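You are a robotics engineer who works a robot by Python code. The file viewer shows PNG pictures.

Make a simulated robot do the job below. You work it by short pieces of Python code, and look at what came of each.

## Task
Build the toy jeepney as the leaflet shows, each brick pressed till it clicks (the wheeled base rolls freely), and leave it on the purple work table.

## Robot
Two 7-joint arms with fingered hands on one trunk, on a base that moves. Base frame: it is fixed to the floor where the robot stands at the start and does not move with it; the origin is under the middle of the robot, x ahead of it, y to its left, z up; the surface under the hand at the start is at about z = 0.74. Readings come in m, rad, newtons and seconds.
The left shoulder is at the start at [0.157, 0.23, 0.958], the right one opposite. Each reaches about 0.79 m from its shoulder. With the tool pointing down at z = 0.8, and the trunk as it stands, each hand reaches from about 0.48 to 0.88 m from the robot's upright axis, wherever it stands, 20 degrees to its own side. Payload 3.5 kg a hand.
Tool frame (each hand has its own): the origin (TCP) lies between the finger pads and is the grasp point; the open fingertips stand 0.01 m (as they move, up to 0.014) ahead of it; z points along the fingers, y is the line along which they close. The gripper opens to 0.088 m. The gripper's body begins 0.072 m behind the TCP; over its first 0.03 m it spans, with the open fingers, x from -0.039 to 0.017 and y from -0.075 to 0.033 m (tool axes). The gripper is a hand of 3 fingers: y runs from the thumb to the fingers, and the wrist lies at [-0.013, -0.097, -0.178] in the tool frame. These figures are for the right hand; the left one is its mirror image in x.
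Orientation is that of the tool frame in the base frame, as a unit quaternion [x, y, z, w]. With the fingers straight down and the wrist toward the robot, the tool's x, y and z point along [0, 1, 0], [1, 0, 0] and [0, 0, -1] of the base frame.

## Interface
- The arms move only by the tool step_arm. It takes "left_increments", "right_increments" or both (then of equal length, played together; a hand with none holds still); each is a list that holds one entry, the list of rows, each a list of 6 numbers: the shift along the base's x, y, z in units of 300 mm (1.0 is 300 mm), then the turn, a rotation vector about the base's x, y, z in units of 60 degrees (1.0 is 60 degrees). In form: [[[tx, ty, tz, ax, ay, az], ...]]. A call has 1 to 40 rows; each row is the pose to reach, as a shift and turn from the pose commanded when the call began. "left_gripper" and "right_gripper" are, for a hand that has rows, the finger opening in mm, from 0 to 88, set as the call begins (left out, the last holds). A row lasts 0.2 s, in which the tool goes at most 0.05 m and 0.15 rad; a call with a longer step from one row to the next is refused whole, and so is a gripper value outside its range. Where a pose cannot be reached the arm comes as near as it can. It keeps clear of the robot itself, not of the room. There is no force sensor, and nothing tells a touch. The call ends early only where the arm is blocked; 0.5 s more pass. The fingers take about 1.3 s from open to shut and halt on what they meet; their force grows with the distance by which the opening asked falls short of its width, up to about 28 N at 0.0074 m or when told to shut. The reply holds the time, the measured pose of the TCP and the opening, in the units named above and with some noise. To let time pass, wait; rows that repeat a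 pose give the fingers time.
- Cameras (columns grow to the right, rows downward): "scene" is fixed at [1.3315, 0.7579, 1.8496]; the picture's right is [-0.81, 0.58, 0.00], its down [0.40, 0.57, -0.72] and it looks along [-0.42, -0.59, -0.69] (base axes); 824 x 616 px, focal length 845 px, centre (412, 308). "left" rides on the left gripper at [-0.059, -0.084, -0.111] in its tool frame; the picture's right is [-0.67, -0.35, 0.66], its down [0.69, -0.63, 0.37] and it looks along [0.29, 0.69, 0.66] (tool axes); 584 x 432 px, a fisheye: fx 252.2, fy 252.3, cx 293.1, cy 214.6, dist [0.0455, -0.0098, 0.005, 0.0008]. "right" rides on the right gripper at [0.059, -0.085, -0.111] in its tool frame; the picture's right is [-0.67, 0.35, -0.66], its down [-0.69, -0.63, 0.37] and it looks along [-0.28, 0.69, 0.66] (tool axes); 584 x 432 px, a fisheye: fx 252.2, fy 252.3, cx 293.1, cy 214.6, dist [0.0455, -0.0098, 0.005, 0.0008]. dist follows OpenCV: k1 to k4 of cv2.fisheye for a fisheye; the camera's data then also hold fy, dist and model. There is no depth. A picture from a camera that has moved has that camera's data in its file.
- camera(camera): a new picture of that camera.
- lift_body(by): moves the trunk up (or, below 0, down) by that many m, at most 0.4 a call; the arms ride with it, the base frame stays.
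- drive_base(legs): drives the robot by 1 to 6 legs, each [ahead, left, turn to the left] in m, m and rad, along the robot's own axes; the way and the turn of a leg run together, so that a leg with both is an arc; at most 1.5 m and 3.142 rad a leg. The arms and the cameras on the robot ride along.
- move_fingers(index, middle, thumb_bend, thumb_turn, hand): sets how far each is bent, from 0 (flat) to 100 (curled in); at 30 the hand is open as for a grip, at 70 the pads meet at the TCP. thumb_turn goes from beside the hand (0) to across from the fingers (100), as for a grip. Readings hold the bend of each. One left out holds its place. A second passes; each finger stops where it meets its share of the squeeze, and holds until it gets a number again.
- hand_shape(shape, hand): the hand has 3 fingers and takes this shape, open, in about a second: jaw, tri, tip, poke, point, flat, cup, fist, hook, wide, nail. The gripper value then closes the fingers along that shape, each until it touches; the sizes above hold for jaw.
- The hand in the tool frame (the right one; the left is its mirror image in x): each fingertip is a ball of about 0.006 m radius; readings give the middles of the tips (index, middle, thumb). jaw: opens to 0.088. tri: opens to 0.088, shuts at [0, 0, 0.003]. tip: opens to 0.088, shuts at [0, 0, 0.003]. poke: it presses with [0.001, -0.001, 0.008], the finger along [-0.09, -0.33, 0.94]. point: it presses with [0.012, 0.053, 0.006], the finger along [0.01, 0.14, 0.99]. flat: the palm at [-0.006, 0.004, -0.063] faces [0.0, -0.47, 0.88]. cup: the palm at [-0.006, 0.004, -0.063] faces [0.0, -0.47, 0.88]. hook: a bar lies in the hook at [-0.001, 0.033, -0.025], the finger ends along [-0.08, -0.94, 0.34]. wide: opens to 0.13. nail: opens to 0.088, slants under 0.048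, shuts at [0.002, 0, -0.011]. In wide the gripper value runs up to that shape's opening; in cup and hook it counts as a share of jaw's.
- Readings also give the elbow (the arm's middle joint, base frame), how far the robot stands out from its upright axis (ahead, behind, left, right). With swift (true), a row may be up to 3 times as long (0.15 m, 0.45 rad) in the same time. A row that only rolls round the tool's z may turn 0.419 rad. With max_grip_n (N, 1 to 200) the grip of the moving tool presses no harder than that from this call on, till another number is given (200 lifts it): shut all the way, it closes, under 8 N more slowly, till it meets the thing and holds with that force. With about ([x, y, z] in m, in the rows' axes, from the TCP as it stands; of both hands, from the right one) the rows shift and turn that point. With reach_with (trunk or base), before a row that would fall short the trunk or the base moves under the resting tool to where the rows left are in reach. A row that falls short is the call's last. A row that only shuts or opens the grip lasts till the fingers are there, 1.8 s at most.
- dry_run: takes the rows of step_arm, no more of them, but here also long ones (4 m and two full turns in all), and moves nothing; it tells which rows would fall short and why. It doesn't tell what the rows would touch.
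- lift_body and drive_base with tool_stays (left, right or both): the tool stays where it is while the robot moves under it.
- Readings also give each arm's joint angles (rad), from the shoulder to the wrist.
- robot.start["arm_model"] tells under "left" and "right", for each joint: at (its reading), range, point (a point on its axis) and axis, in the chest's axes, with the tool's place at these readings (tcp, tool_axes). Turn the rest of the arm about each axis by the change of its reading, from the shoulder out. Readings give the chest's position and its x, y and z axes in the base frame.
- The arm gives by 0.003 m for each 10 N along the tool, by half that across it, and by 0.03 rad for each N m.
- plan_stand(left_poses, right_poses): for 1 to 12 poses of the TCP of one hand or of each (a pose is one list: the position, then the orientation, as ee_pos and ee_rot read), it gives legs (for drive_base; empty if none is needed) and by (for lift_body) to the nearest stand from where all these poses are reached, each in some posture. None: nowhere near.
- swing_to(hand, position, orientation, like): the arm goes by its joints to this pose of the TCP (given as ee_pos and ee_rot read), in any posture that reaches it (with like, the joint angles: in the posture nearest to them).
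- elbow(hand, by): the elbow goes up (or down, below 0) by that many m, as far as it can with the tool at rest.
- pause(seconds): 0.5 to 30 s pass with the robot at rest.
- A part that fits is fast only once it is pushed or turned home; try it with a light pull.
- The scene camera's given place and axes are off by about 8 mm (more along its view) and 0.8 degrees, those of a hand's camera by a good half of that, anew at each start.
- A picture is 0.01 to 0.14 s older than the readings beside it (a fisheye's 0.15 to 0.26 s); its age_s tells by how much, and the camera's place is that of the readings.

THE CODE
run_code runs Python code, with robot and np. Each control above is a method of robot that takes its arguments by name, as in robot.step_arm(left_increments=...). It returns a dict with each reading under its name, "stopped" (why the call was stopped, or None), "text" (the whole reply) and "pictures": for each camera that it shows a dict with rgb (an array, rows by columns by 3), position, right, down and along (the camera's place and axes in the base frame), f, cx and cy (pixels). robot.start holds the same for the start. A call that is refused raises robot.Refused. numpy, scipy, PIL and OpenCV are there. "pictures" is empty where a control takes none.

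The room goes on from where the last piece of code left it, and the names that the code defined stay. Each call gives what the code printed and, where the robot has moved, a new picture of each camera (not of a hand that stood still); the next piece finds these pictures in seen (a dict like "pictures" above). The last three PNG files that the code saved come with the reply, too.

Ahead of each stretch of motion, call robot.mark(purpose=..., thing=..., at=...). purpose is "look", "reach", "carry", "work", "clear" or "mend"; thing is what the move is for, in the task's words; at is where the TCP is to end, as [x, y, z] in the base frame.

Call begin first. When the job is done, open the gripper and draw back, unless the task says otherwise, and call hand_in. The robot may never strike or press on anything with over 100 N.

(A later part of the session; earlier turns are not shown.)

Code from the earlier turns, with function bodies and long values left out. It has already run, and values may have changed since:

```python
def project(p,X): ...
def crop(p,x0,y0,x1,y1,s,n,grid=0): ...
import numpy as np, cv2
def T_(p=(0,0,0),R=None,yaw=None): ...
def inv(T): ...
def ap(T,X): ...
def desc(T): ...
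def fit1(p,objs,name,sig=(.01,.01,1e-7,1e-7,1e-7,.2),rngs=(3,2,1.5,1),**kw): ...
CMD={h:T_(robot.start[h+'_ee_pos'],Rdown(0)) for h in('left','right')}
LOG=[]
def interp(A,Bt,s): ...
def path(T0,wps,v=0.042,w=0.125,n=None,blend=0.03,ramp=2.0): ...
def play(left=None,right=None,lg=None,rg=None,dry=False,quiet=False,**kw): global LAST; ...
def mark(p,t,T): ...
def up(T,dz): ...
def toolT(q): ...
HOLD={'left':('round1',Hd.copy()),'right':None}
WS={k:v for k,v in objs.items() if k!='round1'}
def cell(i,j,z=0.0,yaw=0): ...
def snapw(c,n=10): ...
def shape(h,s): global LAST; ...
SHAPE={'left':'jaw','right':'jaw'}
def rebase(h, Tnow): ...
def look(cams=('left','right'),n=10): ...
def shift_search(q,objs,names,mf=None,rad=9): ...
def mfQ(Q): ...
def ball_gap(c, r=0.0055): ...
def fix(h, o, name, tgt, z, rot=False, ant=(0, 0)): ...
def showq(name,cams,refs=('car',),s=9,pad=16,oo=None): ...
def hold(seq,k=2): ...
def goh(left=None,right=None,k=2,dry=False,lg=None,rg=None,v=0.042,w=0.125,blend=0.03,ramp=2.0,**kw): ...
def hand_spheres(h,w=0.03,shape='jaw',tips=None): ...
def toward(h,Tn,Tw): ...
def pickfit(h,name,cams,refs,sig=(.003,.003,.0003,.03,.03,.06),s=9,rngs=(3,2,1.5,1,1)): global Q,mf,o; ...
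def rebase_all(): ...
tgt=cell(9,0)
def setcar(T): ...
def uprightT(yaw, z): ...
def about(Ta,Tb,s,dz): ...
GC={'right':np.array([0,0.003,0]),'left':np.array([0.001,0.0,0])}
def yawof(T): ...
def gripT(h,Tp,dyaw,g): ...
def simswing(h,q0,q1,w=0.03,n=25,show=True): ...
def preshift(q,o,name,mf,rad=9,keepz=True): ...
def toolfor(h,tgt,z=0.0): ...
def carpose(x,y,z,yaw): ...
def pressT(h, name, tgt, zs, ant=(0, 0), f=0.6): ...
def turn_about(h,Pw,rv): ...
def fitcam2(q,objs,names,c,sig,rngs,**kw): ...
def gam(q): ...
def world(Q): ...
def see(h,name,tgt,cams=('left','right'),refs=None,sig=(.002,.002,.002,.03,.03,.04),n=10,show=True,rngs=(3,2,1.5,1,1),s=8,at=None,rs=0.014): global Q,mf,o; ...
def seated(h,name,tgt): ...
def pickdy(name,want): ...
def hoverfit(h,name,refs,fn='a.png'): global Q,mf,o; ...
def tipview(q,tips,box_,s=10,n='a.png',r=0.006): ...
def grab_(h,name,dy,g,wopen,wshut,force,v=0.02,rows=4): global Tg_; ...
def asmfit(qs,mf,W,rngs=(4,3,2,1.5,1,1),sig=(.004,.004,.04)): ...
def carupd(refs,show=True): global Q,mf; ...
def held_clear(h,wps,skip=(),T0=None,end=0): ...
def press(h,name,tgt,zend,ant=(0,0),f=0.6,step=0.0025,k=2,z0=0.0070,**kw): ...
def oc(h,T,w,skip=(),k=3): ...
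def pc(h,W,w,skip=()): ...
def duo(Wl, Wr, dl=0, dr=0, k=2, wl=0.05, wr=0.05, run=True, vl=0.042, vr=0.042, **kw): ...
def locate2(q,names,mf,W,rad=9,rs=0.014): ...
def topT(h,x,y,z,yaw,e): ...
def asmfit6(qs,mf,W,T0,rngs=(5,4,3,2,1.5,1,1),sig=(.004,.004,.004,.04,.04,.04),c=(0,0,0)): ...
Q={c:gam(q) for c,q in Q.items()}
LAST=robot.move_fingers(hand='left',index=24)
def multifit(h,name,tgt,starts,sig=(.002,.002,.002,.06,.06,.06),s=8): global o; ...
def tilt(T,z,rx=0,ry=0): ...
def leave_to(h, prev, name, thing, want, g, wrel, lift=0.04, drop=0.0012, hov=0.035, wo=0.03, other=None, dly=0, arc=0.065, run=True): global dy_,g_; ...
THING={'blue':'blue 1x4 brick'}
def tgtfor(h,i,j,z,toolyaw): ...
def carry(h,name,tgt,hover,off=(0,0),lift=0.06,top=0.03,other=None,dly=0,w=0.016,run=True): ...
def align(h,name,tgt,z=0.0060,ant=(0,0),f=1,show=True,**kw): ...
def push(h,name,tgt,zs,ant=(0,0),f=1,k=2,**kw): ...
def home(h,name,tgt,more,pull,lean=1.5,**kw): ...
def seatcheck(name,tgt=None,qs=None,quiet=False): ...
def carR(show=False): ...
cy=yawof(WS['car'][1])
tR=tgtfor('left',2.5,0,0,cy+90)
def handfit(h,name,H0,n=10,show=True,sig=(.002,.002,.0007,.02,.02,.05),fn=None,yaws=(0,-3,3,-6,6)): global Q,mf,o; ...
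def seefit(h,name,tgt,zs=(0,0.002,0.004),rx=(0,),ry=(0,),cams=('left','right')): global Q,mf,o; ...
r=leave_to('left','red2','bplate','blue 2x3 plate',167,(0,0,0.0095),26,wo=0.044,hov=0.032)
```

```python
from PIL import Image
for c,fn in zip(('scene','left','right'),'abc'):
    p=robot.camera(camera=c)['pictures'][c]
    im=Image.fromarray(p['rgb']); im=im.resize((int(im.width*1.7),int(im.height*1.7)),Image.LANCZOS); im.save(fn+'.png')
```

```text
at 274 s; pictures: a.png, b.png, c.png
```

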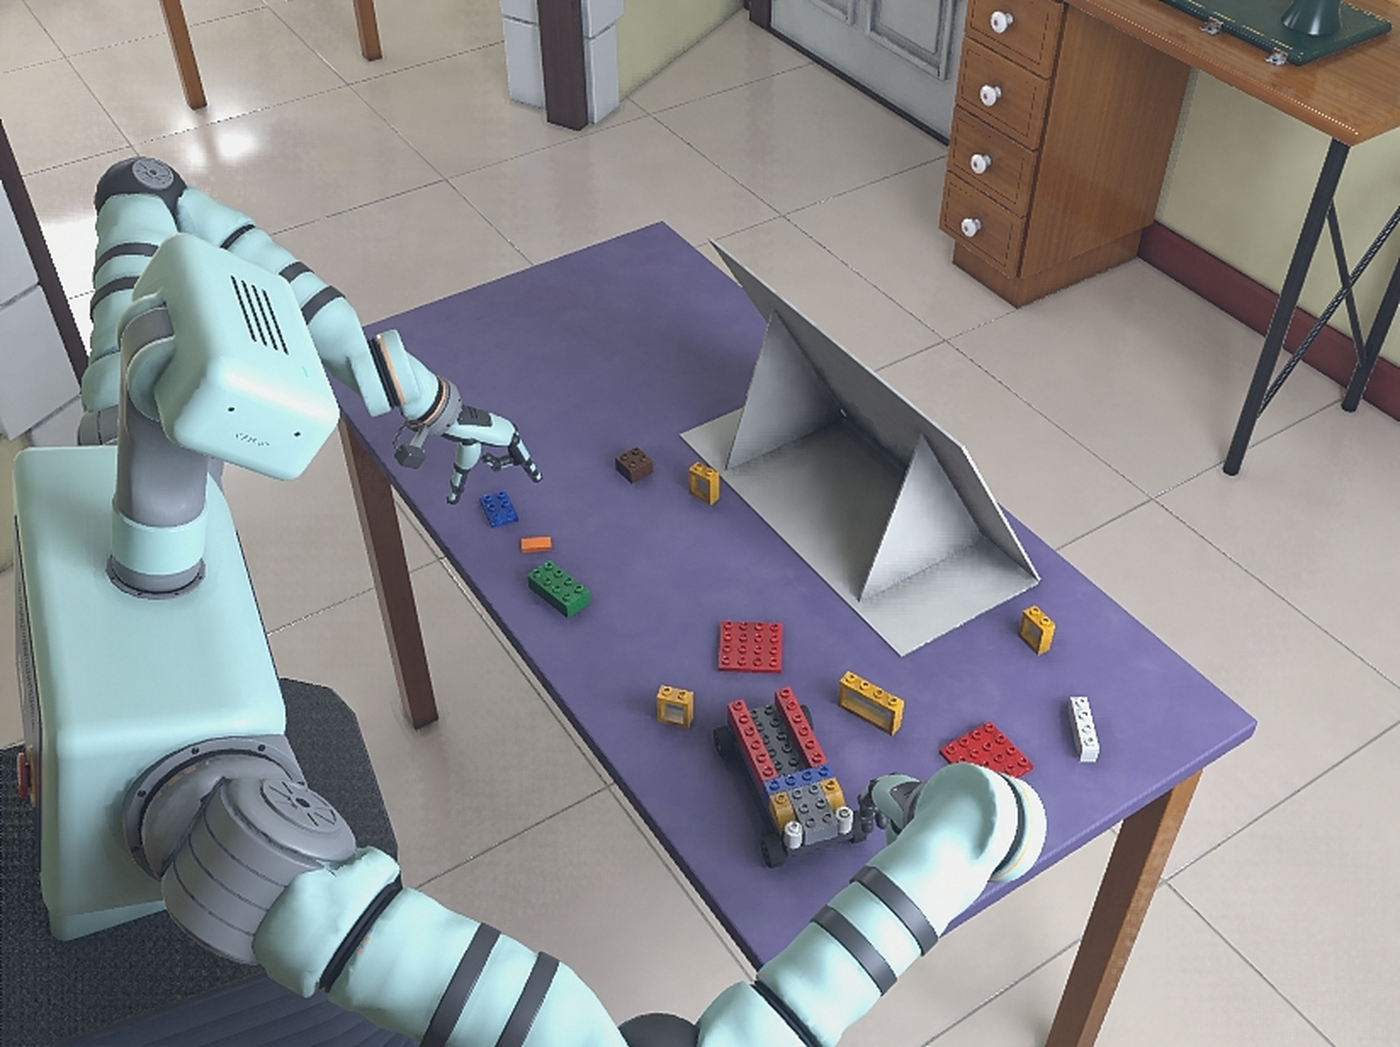

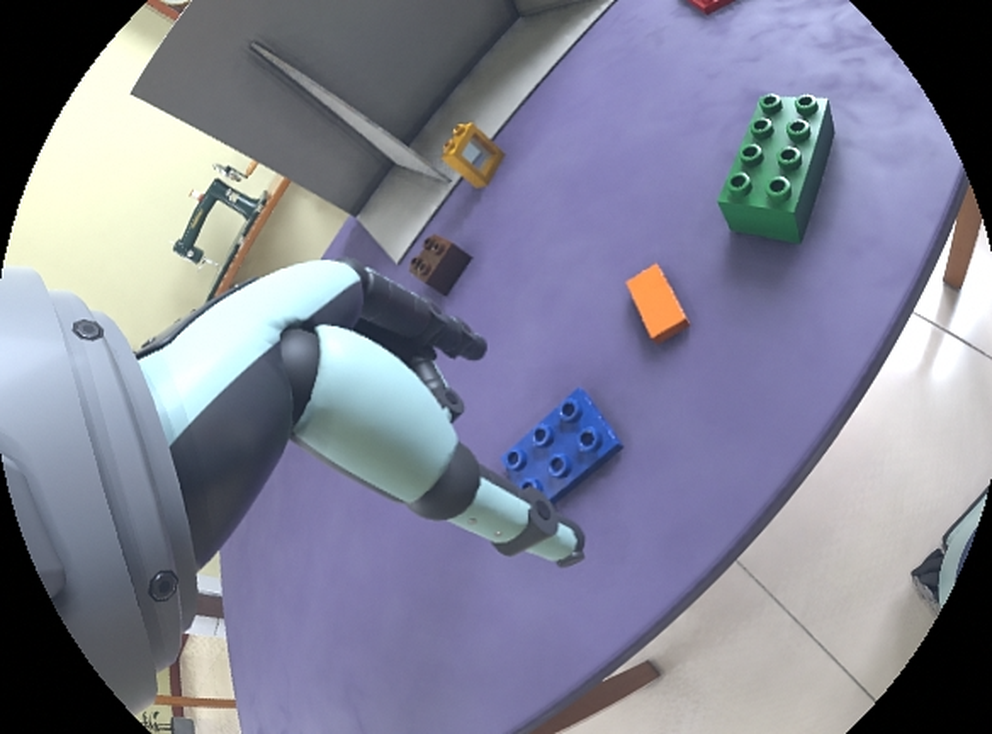

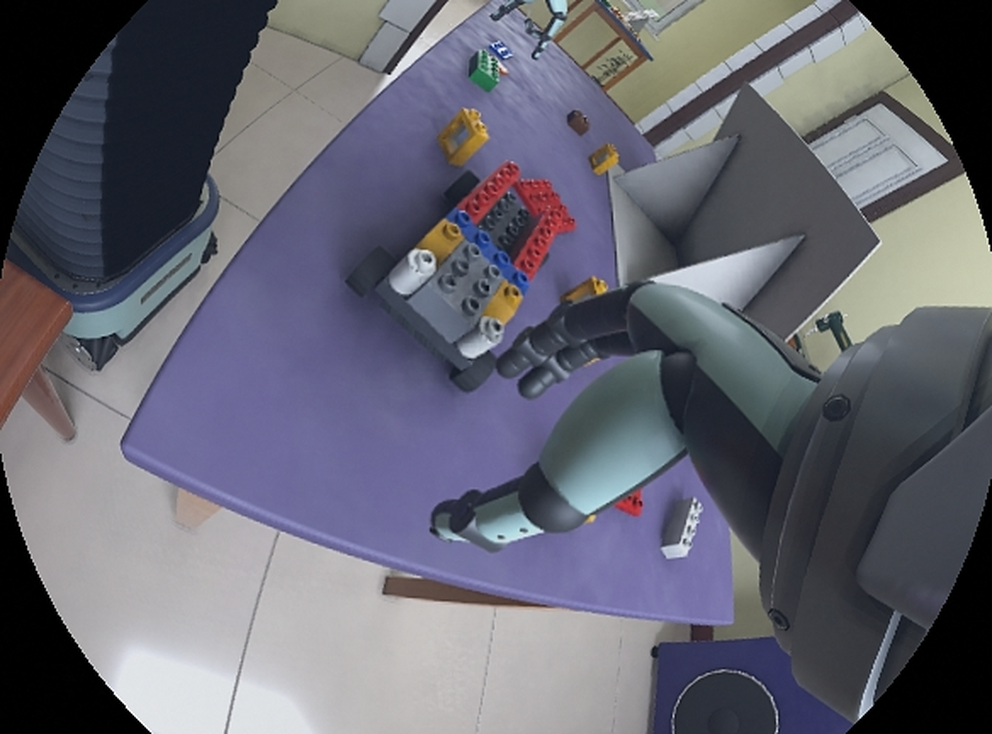

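```python
seenk=set()
for t,C,r in LOG:
    for h in('left','right'):
        k=[x for x in r if x.startswith(h) and 'open' in x]
        if not k: continue
        w=r[k[0]]; key=(h,r.get(h+'_shape'),round(w*200))
        if key not in seenk and 0.025<w<0.06:
            seenk.add(key); print(h,r.get(h+'_shape'),round(w*1000,1),(np.array(r[h+'_fingertips'])*1000).round(1).tolist())
print(LAST['text'])
```

```text
clock: 274.4
left_ee_pos: [0.8183, -0.328, 0.7803]
left_ee_rot: [-0.619, 0.785, 0.001, 0.001]
left_grip_width: 0.0834
left_shape: tip
left_bend: [32.0, 91.0, 32.0, 100.0]
left_fingertips: [[-0.0017, 0.0471, 0.0028], [0.008, -0.0035, -0.0365], [0.0004, -0.0499, 0.0005]]
left_joint angles: [0.625, 1.883, -0.737, 2.426, 0.963, -0.908, 1.593]
left_elbow: [1.0442, -0.5795, 1.0995]
right_ee_pos: [0.8001, 0.3095, 0.8159]
right_ee_rot: [0.985, -0.174, 0.001, -0.002]
right_grip_width: 0.0604
right_shape: tri
right_bend: [43.0, 42.0, 43.0, 99.0]
right_fingertips: [[0.0068, 0.0363, 0.0033], [-0.0071, 0.0359, 0.0042], [0.0001, -0.0367, 0.0032]]
right_joint angles: [1.065, 0.981, -0.361, 1.325, 2.271, -1.895, -0.456]
right_elbow: [1.1049, 0.3976, 0.9312]
trunk travel left (down, up): [-0.12, 0.334]
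robot x, y, heading: [1.3157, -0.102, 2.91]
stands out: [0.652, 0.263, 0.603, 0.513]
chest position: [1.2571, -0.0858, 1.0323]
chest axes: [[-0.9319, 0.2135, -0.2933], [-0.2233, -0.9748, -0.0002], [-0.2859, 0.0653, 0.956]]
at 274 s; pictures: none, as the robot has not moved
```

```python
seenk=set(); out=[]
for t,C,r in LOG:
    for h in('left','right'):
        w=r[h+'_grip_width']; key=(h,r.get(h+'_shape'),round(w*200))
        if key not in seenk and 0.008<w<0.06:
            seenk.add(key); out.append((h,r.get(h+'_shape'),round(w*1000,1),(np.array(r[h+'_fingertips'])*1000).round(1).tolist()))
for x in sorted(out): print(*x)
```

```text
left fingers 57.6 [[-4.3, 39.0, 4.4], [5.8, 37.6, 2.2], [0.3, -33.0, 2.9]]
left jaw 10.5 [[-4.8, 10.0, 3.5], [9.9, 11.4, 3.7], [-1.4, -11.4, 0.7]]
left jaw 12.6 [[-5.2, 11.4, 2.7], [9.2, 10.7, 3.0], [0.6, -11.4, 2.7]]
left jaw 30.0 [[-4.8, 21.2, 3.1], [9.0, 21.2, 2.3], [-0.3, -20.8, 1.9]]
left jaw 34.1 [[-4.8, 19.1, 2.8], [9.1, 21.7, 2.9], [0.3, -26.3, 3.4]]
left jaw 39.7 [[-5.5, 26.3, 4.5], [9.1, 26.7, 2.7], [0.0, -26.5, 3.1]]
left tip 12.2 [[0.8, 13.2, 2.3], [6.8, -3.1, -44.0], [-1.4, -11.6, 2.7]]
left tip 22.3 [[-0.5, 17.4, 2.5], [7.0, -3.5, -39.3], [0.7, -16.0, 2.2]]
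left tip 26.7 [[-1.3, 14.8, 2.0], [7.0, -3.5, -39.3], [-0.8, -17.2, 2.0]]
left tip 31.5 [[0.3, 20.5, 3.0], [7.0, -3.5, -39.3], [0.3, -21.7, 2.4]]
left tri 10.8 [[-7.6, 11.7, 3.1], [6.2, 10.1, 3.2], [0.6, -11.4, 2.2]]
left tri 26.0 [[-6.4, 17.7, 2.4], [7.0, 17.0, 3.8], [0.1, -17.5, 2.2]]
left tri 31.0 [[-7.1, 20.9, 2.8], [7.9, 21.2, 2.7], [-0.5, -22.1, 2.1]]
left tri 56.8 [[-6.5, 32.1, 3.9], [7.4, 37.3, 3.4], [-0.3, -33.6, 3.2]]
left tri 59.0 [[-7.3, 32.9, 4.1], [7.3, 37.4, 3.1], [-0.3, -33.6, 3.2]]
right tip 14.5 [[0.9, 9.8, 3.1], [-6.8, -2.3, -47.4], [-0.5, -14.3, 1.8]]
right tip 31.1 [[0.7, 21.8, 3.6], [-6.5, -2.8, -40.0], [-0.2, -23.5, 2.5]]
right tip 32.6 [[-0.7, 22.0, 3.4], [-6.5, -3.7, -40.6], [-0.3, -22.2, 1.7]]
right tri 11.0 [[7.8, 10.5, 2.2], [-6.9, 8.6, 1.2], [0.5, -10.5, 2.0]]
right tri 12.7 [[7.1, 11.0, 3.3], [-6.1, 11.7, 2.9], [0.0, -10.0, 2.9]]
right tri 30.0 [[6.7, 21.1, 4.1], [-7.8, 20.7, 2.9], [0.4, -21.7, 1.8]]
right tri 41.9 [[7.2, 25.9, 3.7], [-8.3, 27.2, 3.5], [0.0, -29.8, 1.7]]
right tri 57.5 [[7.1, 35.7, 2.7], [-7.5, 35.4, 3.1], [0.0, -36.2, 1.5]]
at 274 s; pictures: none, as the robot has not moved
```

```python
mark('reach',THING['bplate'],gripT('left',WS['bplate'][1],dy_,(0,0,0.0086)))
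r=grab_('left','bplate',dy_,(0,0,0.0086),46,22,15,v=0.012)
print(r['left_grip_width'],r['left_fingertips'],r['left_ee_pos'])
```

```text
t=277.4 stopped: None
  left [0.8199, -0.3281, 0.7526] err mm [0.5 1.6 5.3] rot mrad [-3. -2. -3.] w 0.0233 tips [[-0.3, 14.2, 1.7], [7.1, -3.4, -45.9], [0.7, -15.7, 2.1]]
left bplate in hand mm[0.23 -3.87 9.80] yaw 0.99 pitch 0.92 roll -178.17 0.29 [(360, 423, 0.48)] [ 0.24  0.45  0.53  9.49 10.45  7.55]
0.0233 [[-0.0003, 0.0142, 0.0017], [0.0071, -0.0034, -0.0459], [0.0007, -0.0157, 0.0021]] [0.8199, -0.3281, 0.7526]
at 277 s; pictures: scene, left, c.png
```

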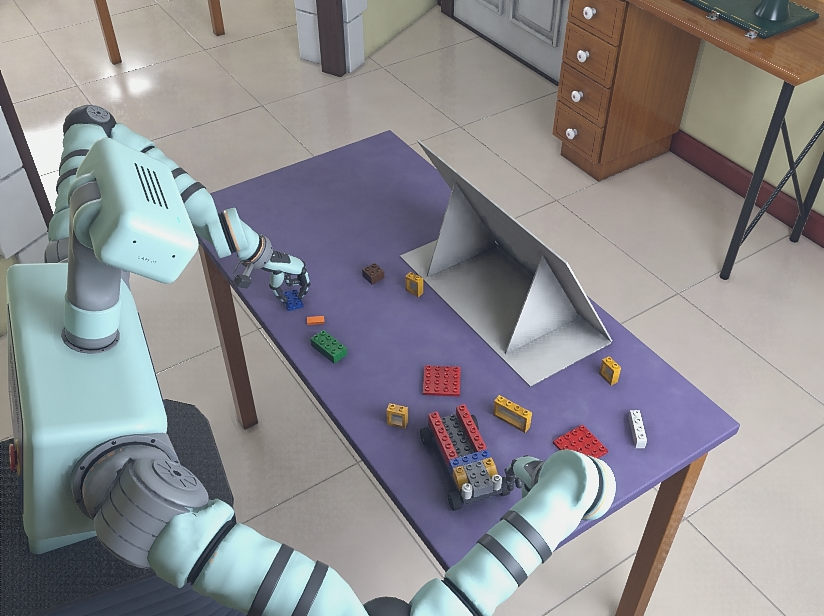

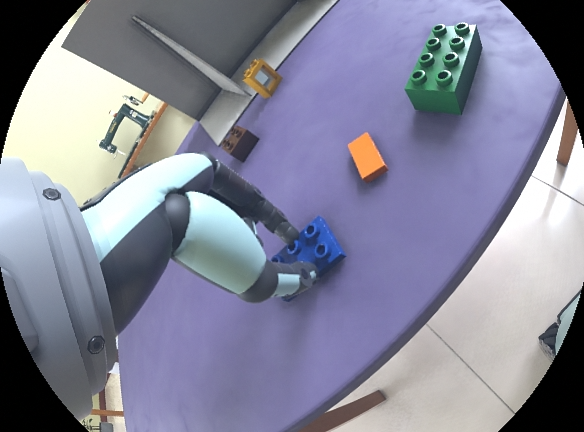

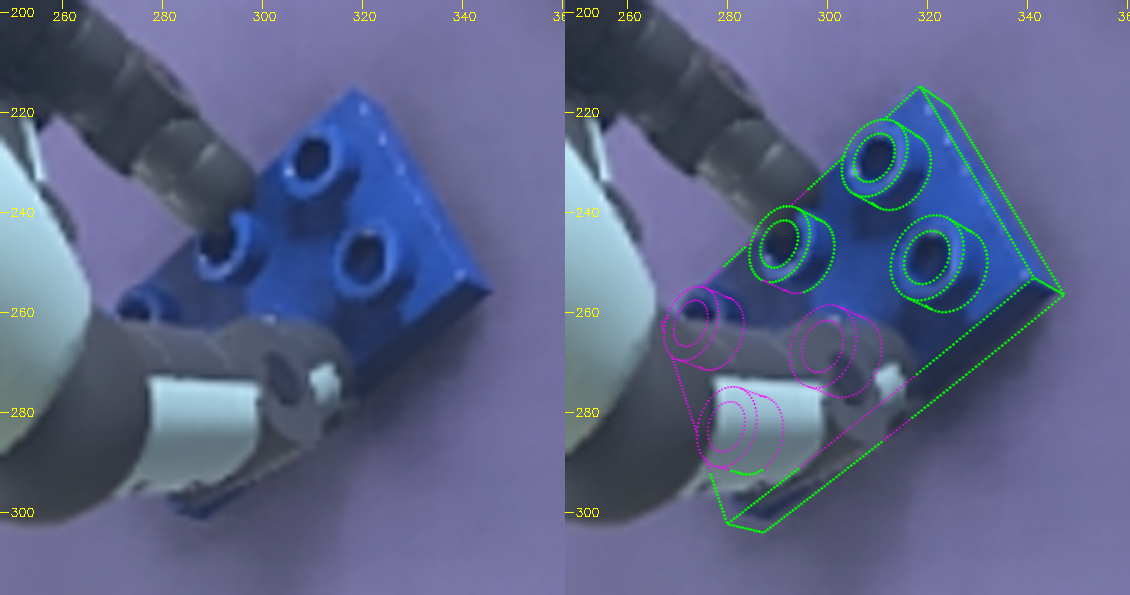

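```python
for t,C,r in LOG[-3:]:
    print(t,(C['left'][:3,3]*1000).round(1),(np.array(r['left_ee_pos'])*1000).round(1),r['left_grip_width'],(np.array(r['left_fingertips'])*1000).round(1).tolist(),r['left_bend'],r['left_joint angles'])
HOLD['left']=None
Q,mf=look(('left',),10); Q={c:gam(q) for c,q in Q.items()}; W=world(Q)
Q['left']=locate2(Q['left'],['tile','green','brown','winB'],mf,W,rs=0.006); print(Q['left']['fit'],((toolT(Q['left'])[:3,3]-CMD['left'][:3,3])*1000).round(2))
mf=mfQ(Q); o=world(Q)
best=None
for dx in(-0.002,0,0.002):
  for dy in(-0.002,0,0.002):
    oo=world(Q); oo['bplate']=('p23',WS['bplate'][1]@T_([dx,dy,0])); b,st=fit1([Q['left']],oo,'bplate',sig=(.003,.003,1e-7,1e-7,1e-7,.05),rngs=(3,2,1.5,1,1),maskf=mf); sc=shift_search(Q['left'],oo,['bplate'],mf,0)[3]
    if best is None or sc>best[0]: best=(sc,oo,st)
o=best[1]; print(best[0],best[2],desc(inv(WS['bplate'][1])@o['bplate'][1]),'| in tool',desc(inv(toolT(Q['left']))@o['bplate'][1]))
tp=ap(toolT(Q['left']),np.array(LAST['left_fingertips'])); print('tips in plate frame',(ap(inv(o['bplate'][1]),tp)*1000).round(1))
showq('bplate',('left',),[],s=9)
print(project(Q['left'],tp))
```

```text
273.5 [ 818.8 -329.1  780. ] [ 818.3 -328.1  780.2] 0.0259 [[-8.9, 19.3, 4.4], [6.6, 18.9, 3.5], [0.3, -20.0, 2.1]] [58.0, 59.0, 58.0, 100.0] [0.625, 1.881, -0.737, 2.426, 0.963, -0.909, 1.593]
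276.1 [ 819.4 -329.7  747.3] [ 819.3 -328.4  750.5] 0.0444 [[0.8, 28.4, 2.9], [7.4, -3.7, -40.0], [0.1, -29.1, 2.2]] [50.0, 93.0, 50.0, 100.0] [0.572, 1.789, -0.764, 2.393, 0.841, -0.934, 1.632]
277.4 [ 819.4 -329.7  747.3] [ 819.9 -328.1  752.6] 0.0233 [[-0.3, 14.2, 1.7], [7.1, -3.4, -45.9], [0.7, -15.7, 2.1]] [63.0, 98.0, 59.0, 100.0] [0.579, 1.794, -0.763, 2.395, 0.86, -0.937, 1.623]
(1369, 0.27, 0.47) [0.97 0.71 4.96]
0.3557698789811631 [(376, 402, 0.3)] mm[0.07 3.28 0.00] yaw -1.58 pitch 0.00 roll 0.00 | in tool mm[1.40 -0.61 13.77] yaw 1.62 pitch -0.05 roll 179.92
tips in plate frame [[ -1.3 -14.9  12.1]
 [  5.6   2.9  59.7]
 [ -1.1  15.1  11.7]]
[[288.10924604 236.20630208]
 [223.39534197 240.14661592]
 [305.05510069 274.36994591]]
at 277 s; pictures: a.png
```

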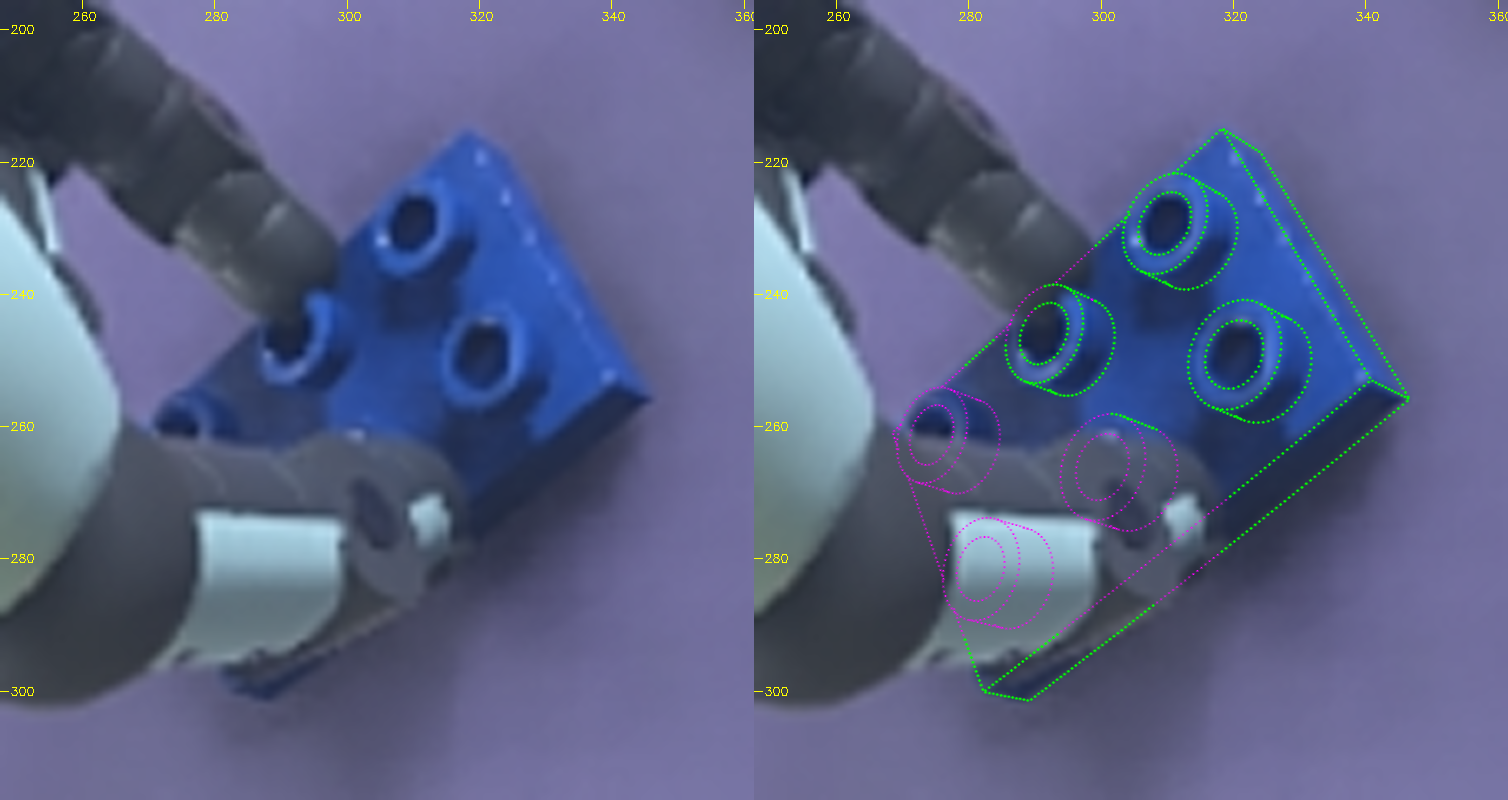

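```python
WS['bplate']=o['bplate']
Tg=gripT('left',WS['bplate'][1],dy_,(0,0,0.0086))
mark('mend',THING['bplate'],up(Tg,0.012))
A=CMD['left']; B=up(Tg,0.014)
r=play(left=[up(A,0.003),up(A,0.005),interp(up(A,0.005),B,.6),B,B],lg=48)
shape('left','nail'); print(LAST['left_grip_width'],LAST['left_fingertips'],LAST['left_bend'])
```

```text
t=278.8 stopped: None
  left [0.8211, -0.3288, 0.7618] err mm [-0.9  1.6  0.7] rot mrad [-1. -6.  5.] w 0.0484 tips [[0.5, 30.9, 3.2], [6.5, -2.5, -39.3], [0.2, -30.7, 2.8]]
0.0834 [[-0.0003, 0.0496, 0.0019], [0.0065, -0.0025, -0.0393], [-0.0004, -0.0501, 0.0012]] [30.0, 93.0, 33.0, 98.0]
at 280 s; pictures: scene, left
```

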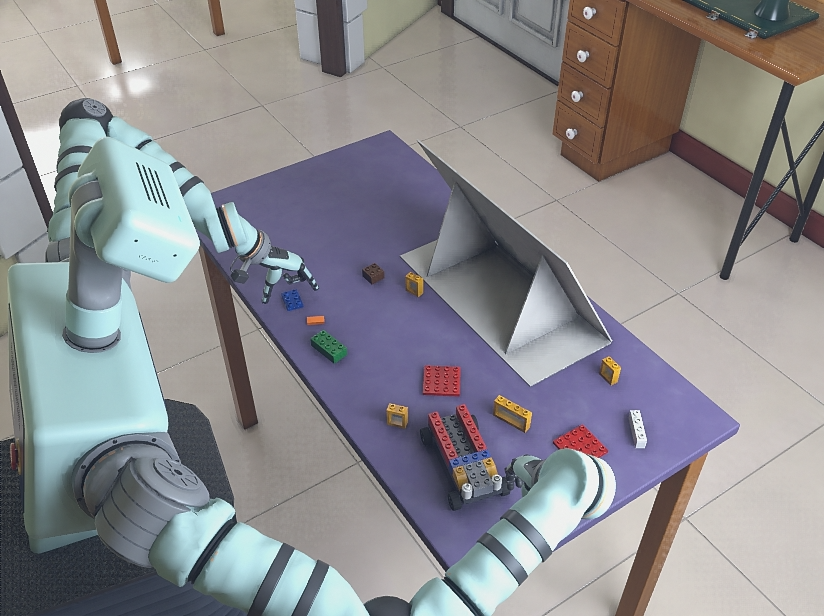

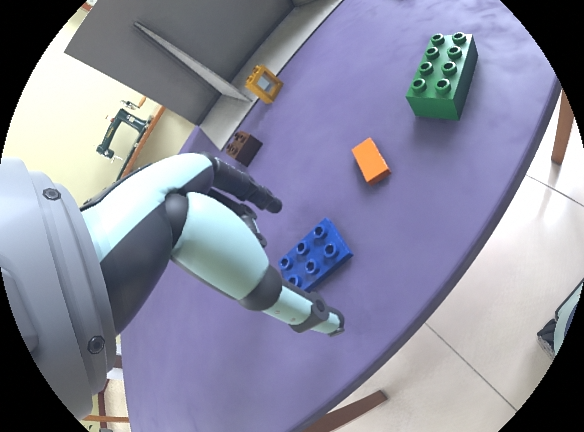

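```python
hoverfit('left','bplate',['tile','green','brown','winB'])
Tg=gripT('left',WS['bplate'][1],dy_,(0,0,0.015)); Tc=toward('left',toolT(Q['left']),Tg); Tc[:3,:3]=Tg[:3,:3]
r=play(left=hold(path(CMD['left'],[Tc],0.003,0.03,None,0.001,0),2),lg=42)
print(r['left_bend'])
q=gam(snapw('left',10)); crop(q,230,170,380,330,6,'b.png')
```

```text
left (1876, 0.28, 0.44) seen-cmd [ 0.09 -0.05  0.03] [ 0.9 -6.1  6.3]
bplate moved mm[0.04 -0.01 0.00] yaw -0.01 pitch 0.00 roll 0.00 [(576, 600, 0.28)] [0.07 0.07 0.   0.   0.   4.27]
t=280.9 stopped: None
  left [0.8198, -0.3289, 0.7536] err mm [-2.1  1.5  0.1] rot mrad [-1. -6.  5.] w 0.0421 tips [[0.2, 26.8, -11.2], [6.5, -2.5, -39.3], [-0.1, -26.6, -11.0]]
[59.0, 93.0, 38.0, 100.0]
at 281 s; pictures: scene, left, a.png, b.png
```

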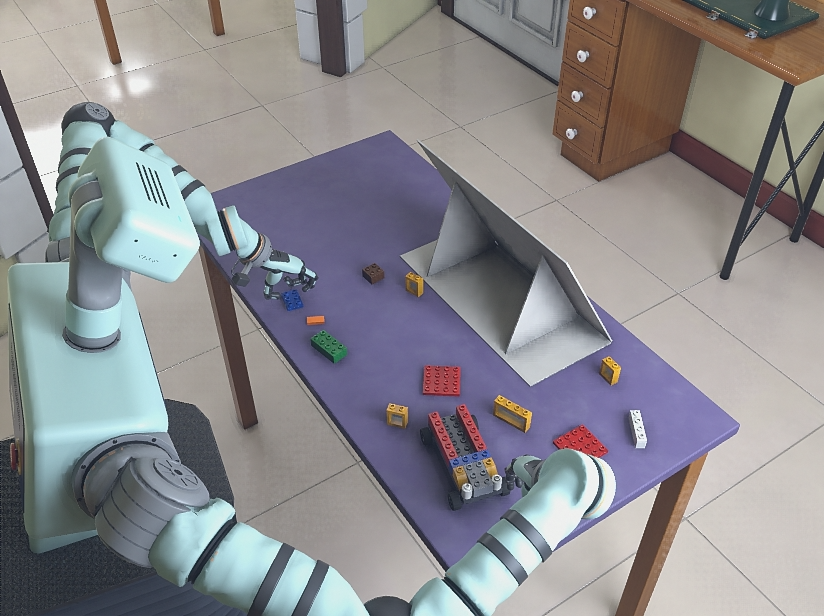

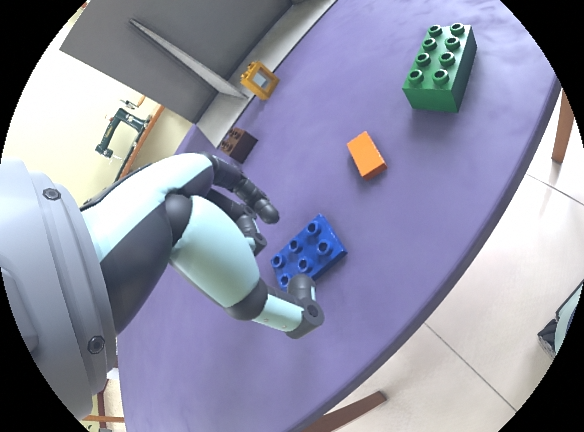

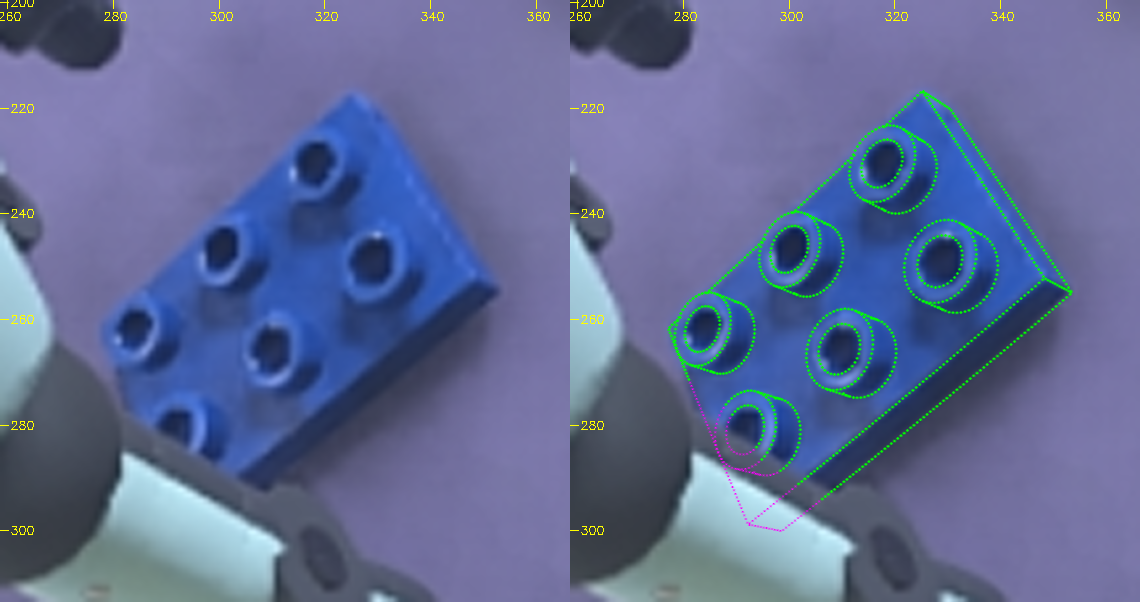

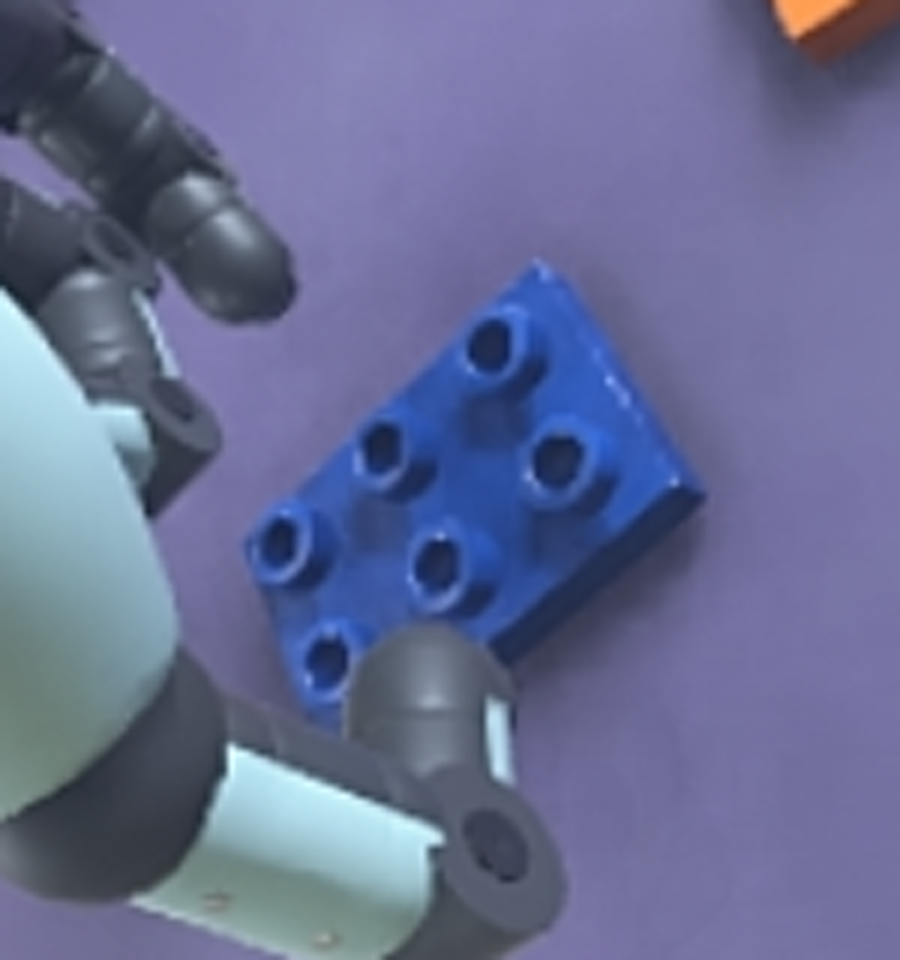

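```python
Tc=up(CMD['left'],-0.020)
r=play(left=hold(path(CMD['left'],[Tc],0.006,0.03,None,0.001,1.0),2))
print((CMD['left'][:3,3]*1000).round(1),r['left_bend'])
q=gam(snapw('left',10)); crop(q,220,150,370,320,6,'b.png')
```

```text
t=282.5 stopped: None
  left [0.8192, -0.3279, 0.7358] err mm [-2.7  2.5  2.3] rot mrad [ 1. -2. -3.] w 0.0418 tips [[-0.6, 25.5, -11.3], [6.5, -2.5, -39.3], [0.2, -27.8, -10.7]]
[ 821.9 -330.4  733.5] [59.0, 93.0, 38.0, 100.0]
at 283 s; pictures: scene, left, b.png
```

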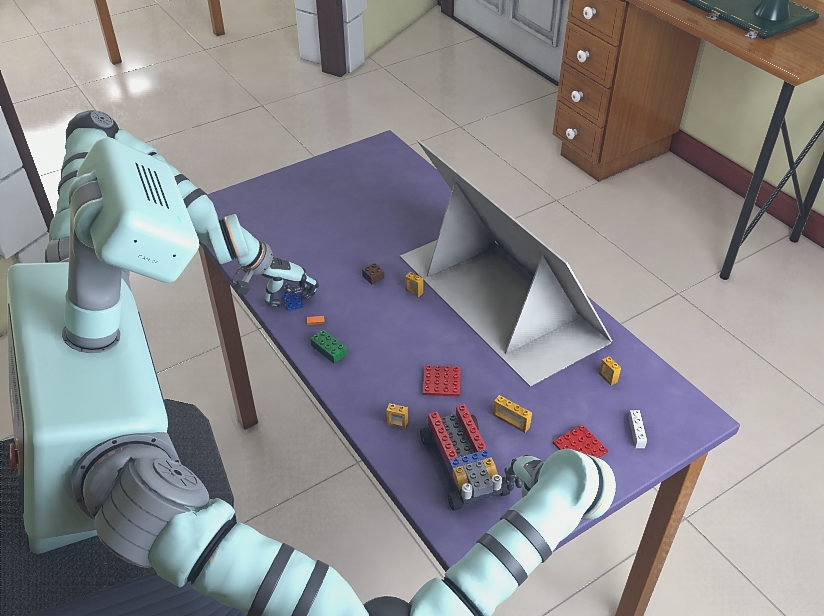

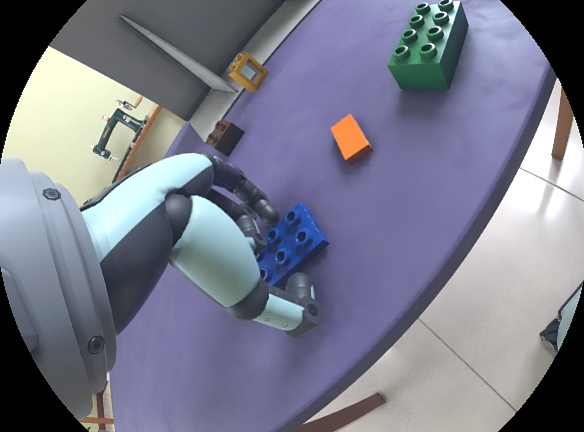

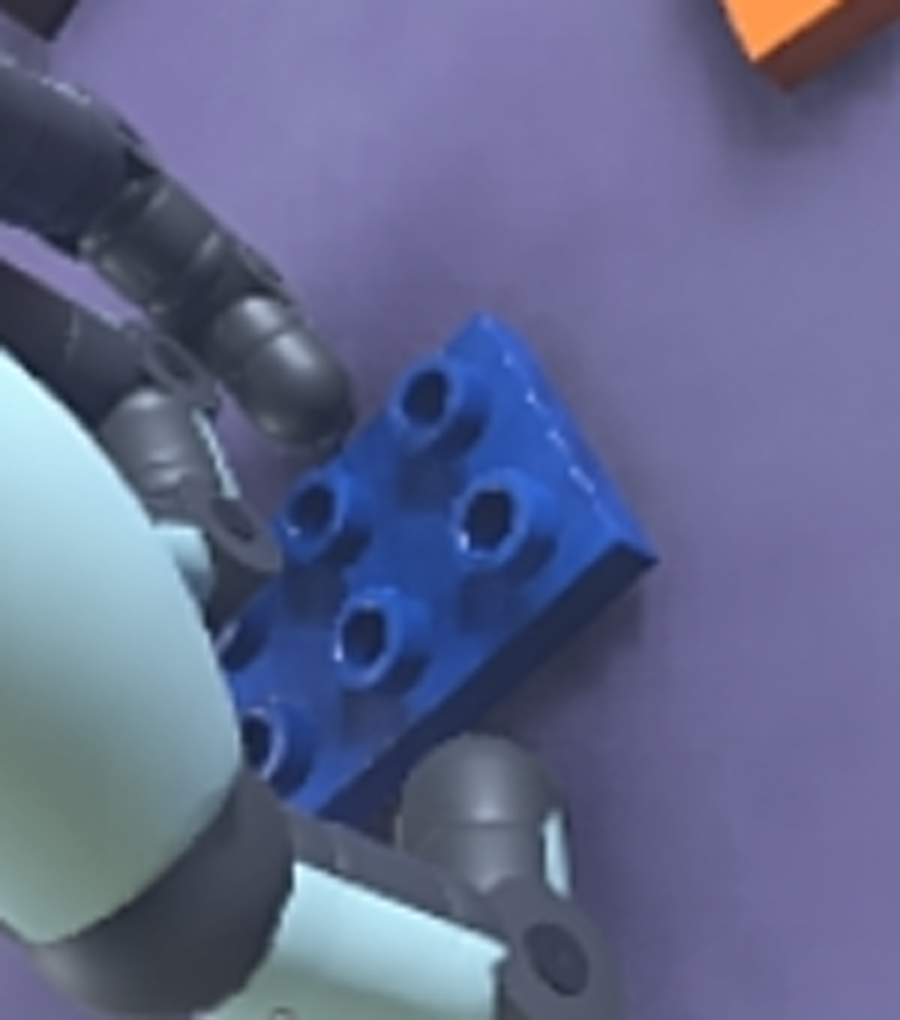

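```python
r=play(left=[CMD['left']],lg=0,max_grip_n=5)
print(r['left_bend'])
H0=inv(up(CMD['left'],0.0023))@WS['bplate'][1]; H0[1,3]=0
handfit('left','bplate',H0,sig=(.002,.002,.001,.03,.03,.05))
```

```text
t=283.2 stopped: None
  left [0.8205, -0.3287, 0.7348] err mm [-1.4  1.7  1.3] rot mrad [ 0.  0. -3.] w 0.0331 tips [[-0.4, 19.4, -11.0], [6.5, -2.5, -39.3], [-1.2, -22.9, -11.6]]
[68.0, 93.0, 42.0, 100.0]
left bplate in hand mm[0.84 0.50 -2.52] yaw -0.07 pitch 0.44 roll 179.44 0.33 [(420, 441, 0.3)] [ 0.24  0.52  0.5   8.98 10.3   6.9 ]
at 283 s; pictures: scene, left, c.png
```

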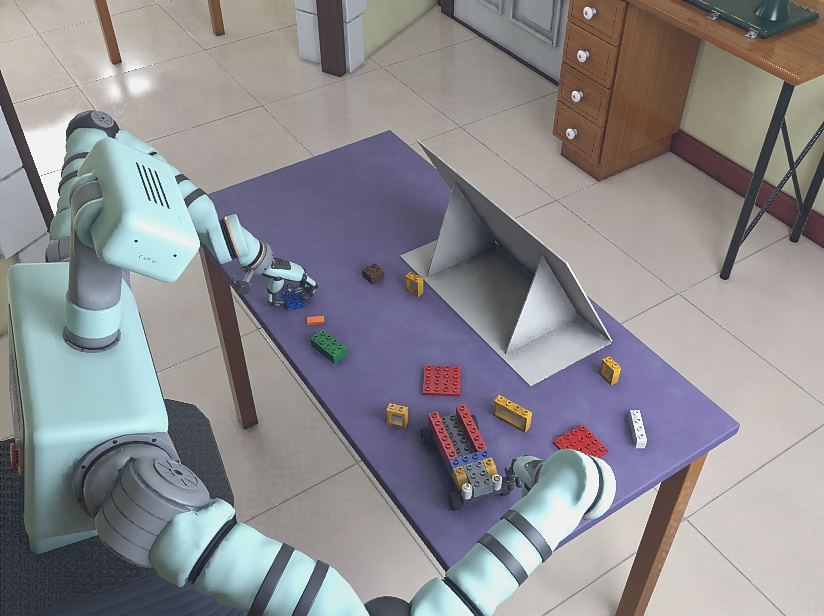

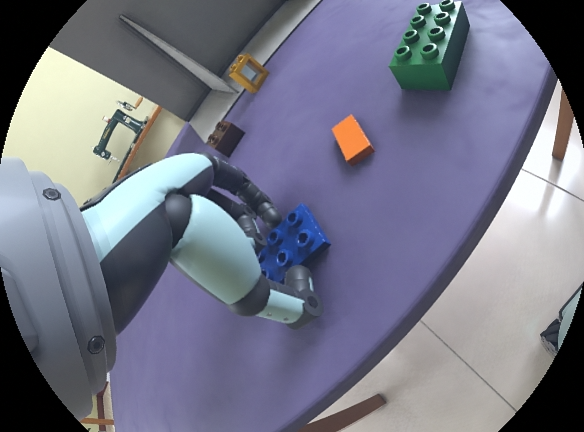

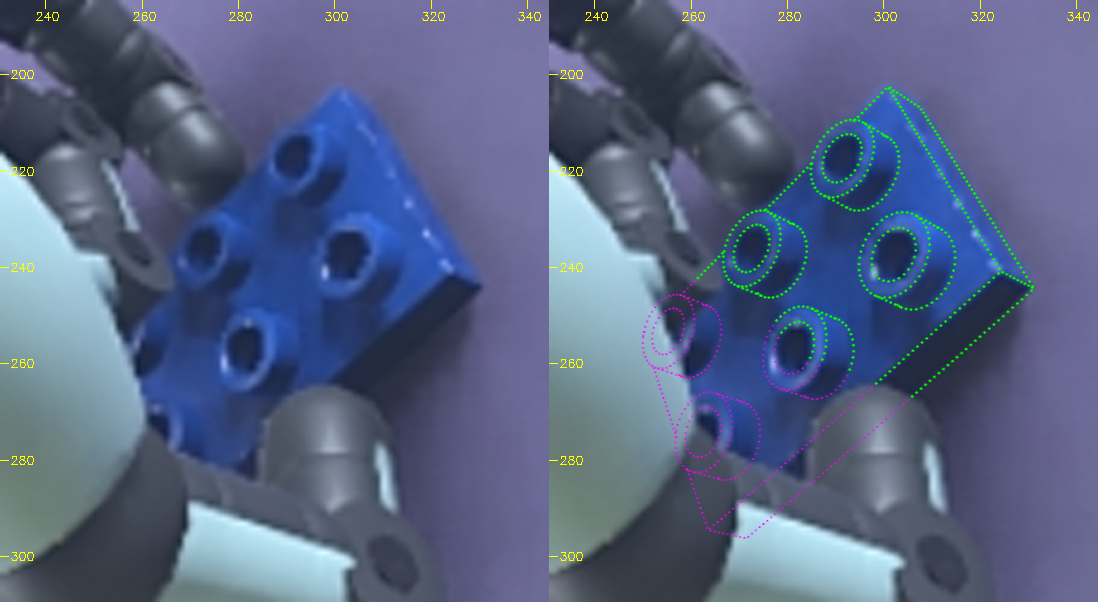

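```python
mark('carry',THING['bplate'],ap(cell(8,1.5,0.0192),[[0,0,-0.003]])[0])
A=CMD['left']
r=play(left=[up(A,0.0008)]*3,lg=0,max_grip_n=9)
print(r['left_bend'])
if r['left_grip_width']>0.028:
    r=play(left=[up(A,z) for z in(0.003,0.008,0.014,0.018,0.018)])
    handfit('left','bplate',HOLD['left'][1],sig=(.002,.002,.001,.05,.05,.05))
```

```text
t=284.2 stopped: None
  left [0.8196, -0.3285, 0.736] err mm [-2.3  1.9  1.7] rot mrad [ 1. -4. -5.] w 0.0264 tips [[-1.1, 18.4, -10.6], [6.8, -4.0, -46.3], [-0.9, -22.0, -10.6]]
[70.0, 98.0, 50.0, 100.0]
at 284 s; pictures: scene, left
```

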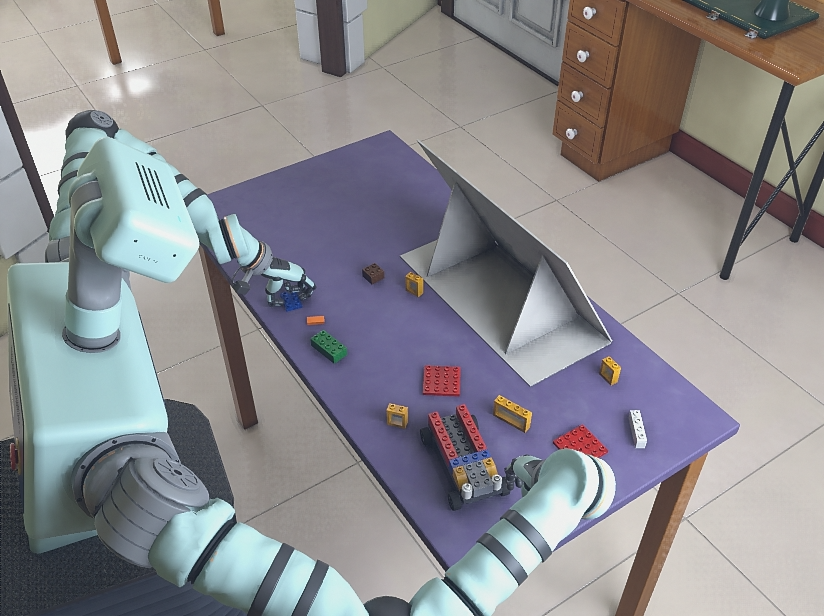

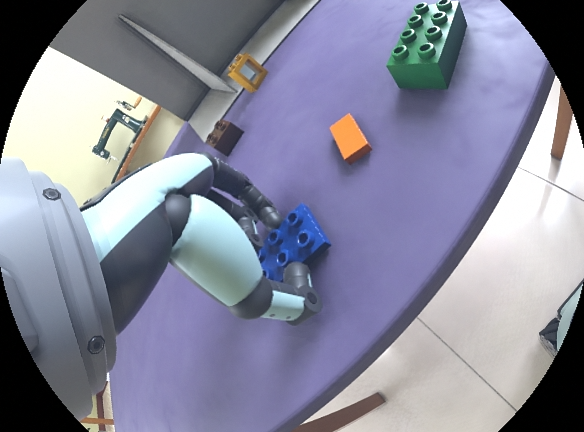

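```python
A=CMD['left']
r=play(left=[up(A,z) for z in(0.003,0.008,0.014,0.018,0.018)])
handfit('left','bplate',HOLD['left'][1],sig=(.002,.002,.001,.05,.05,.05))
```

```text
t=285.4 stopped: None
  left [0.8214, -0.328, 0.7534] err mm [-0.5  2.4  1.1] rot mrad [ 1. -4. -3.] w 0.0261 tips [[-1.3, 17.7, -10.8], [8.0, -2.1, -49.3], [-1.2, -21.1, -11.2]]
left bplate in hand mm[0.67 0.49 -1.78] yaw -0.74 pitch 4.26 roll 178.07 0.38 [(412, 445, 0.27)] [ 0.22  0.49  0.5   9.11 10.55  6.52]
at 285 s; pictures: scene, left, c.png
```

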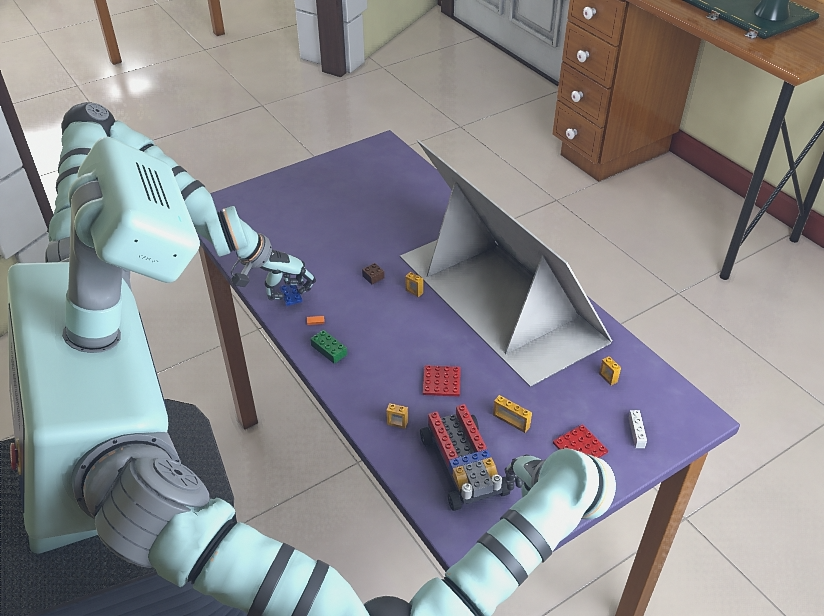

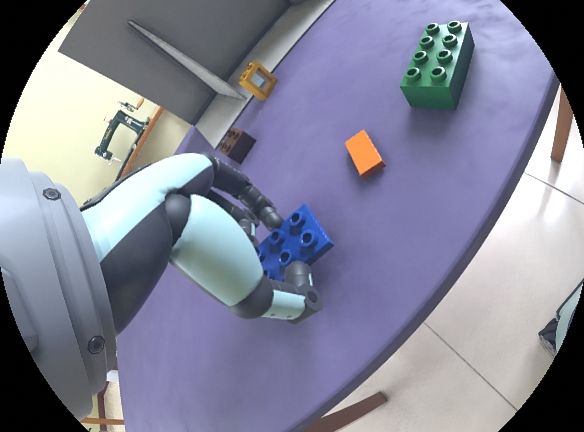

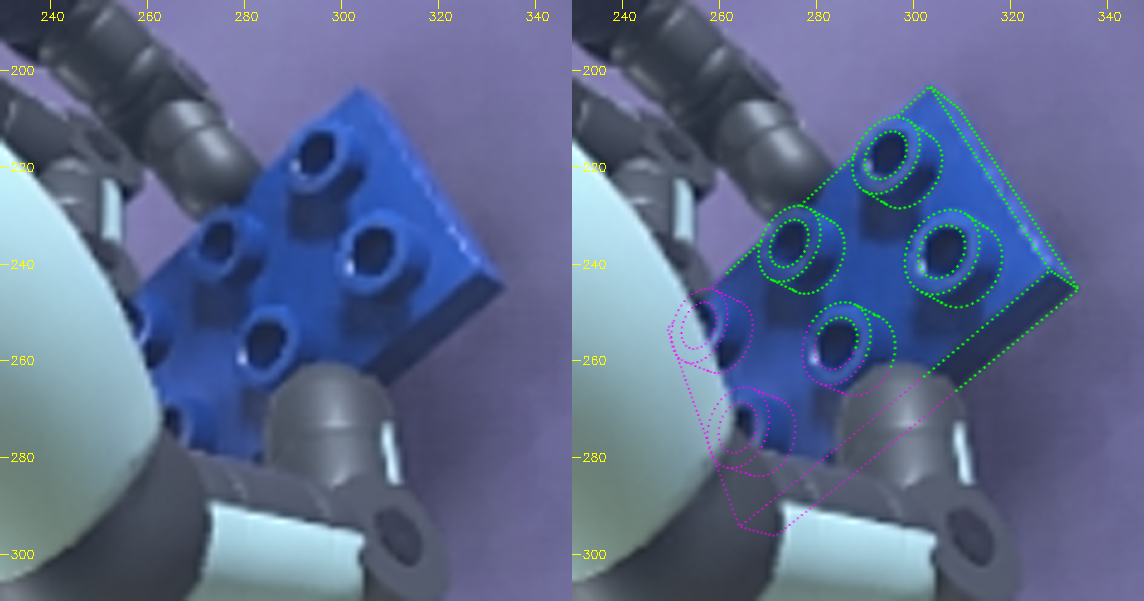

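```python
handfit('left','bplate',HOLD['left'][1],sig=(.002,.002,.001,.05,.05,.05),show=False,yaws=(0,))
print(robot.camera(camera='left')['clock'])
carR(show=True)
cy=yawof(WS['car'][1]); tgt=tgtfor('left',8,1.5,0.0192,cy+90); print(desc(tgt),desc(toolfor('left',tgt)))
carry('left','bplate',tgt,0.012,lift=0.05,top=0.025,run=False)
```

```text
left bplate in hand mm[0.88 0.92 -1.38] yaw -0.75 pitch 4.49 roll 177.79 0.39 [(412, 439, 0.26)] [ 0.19  0.47  0.52  9.25 10.62  6.36]
Traceback (most recent call last):
  File "code173", line 2, in <module>
    print(robot.camera(camera='left')['clock'])
          ~~~~~~~~~~~~~~~~~~~~~~~~~~~^^^^^^^^^
KeyError: 'clock'
at 285 s; pictures: none, as the robot has not moved
```

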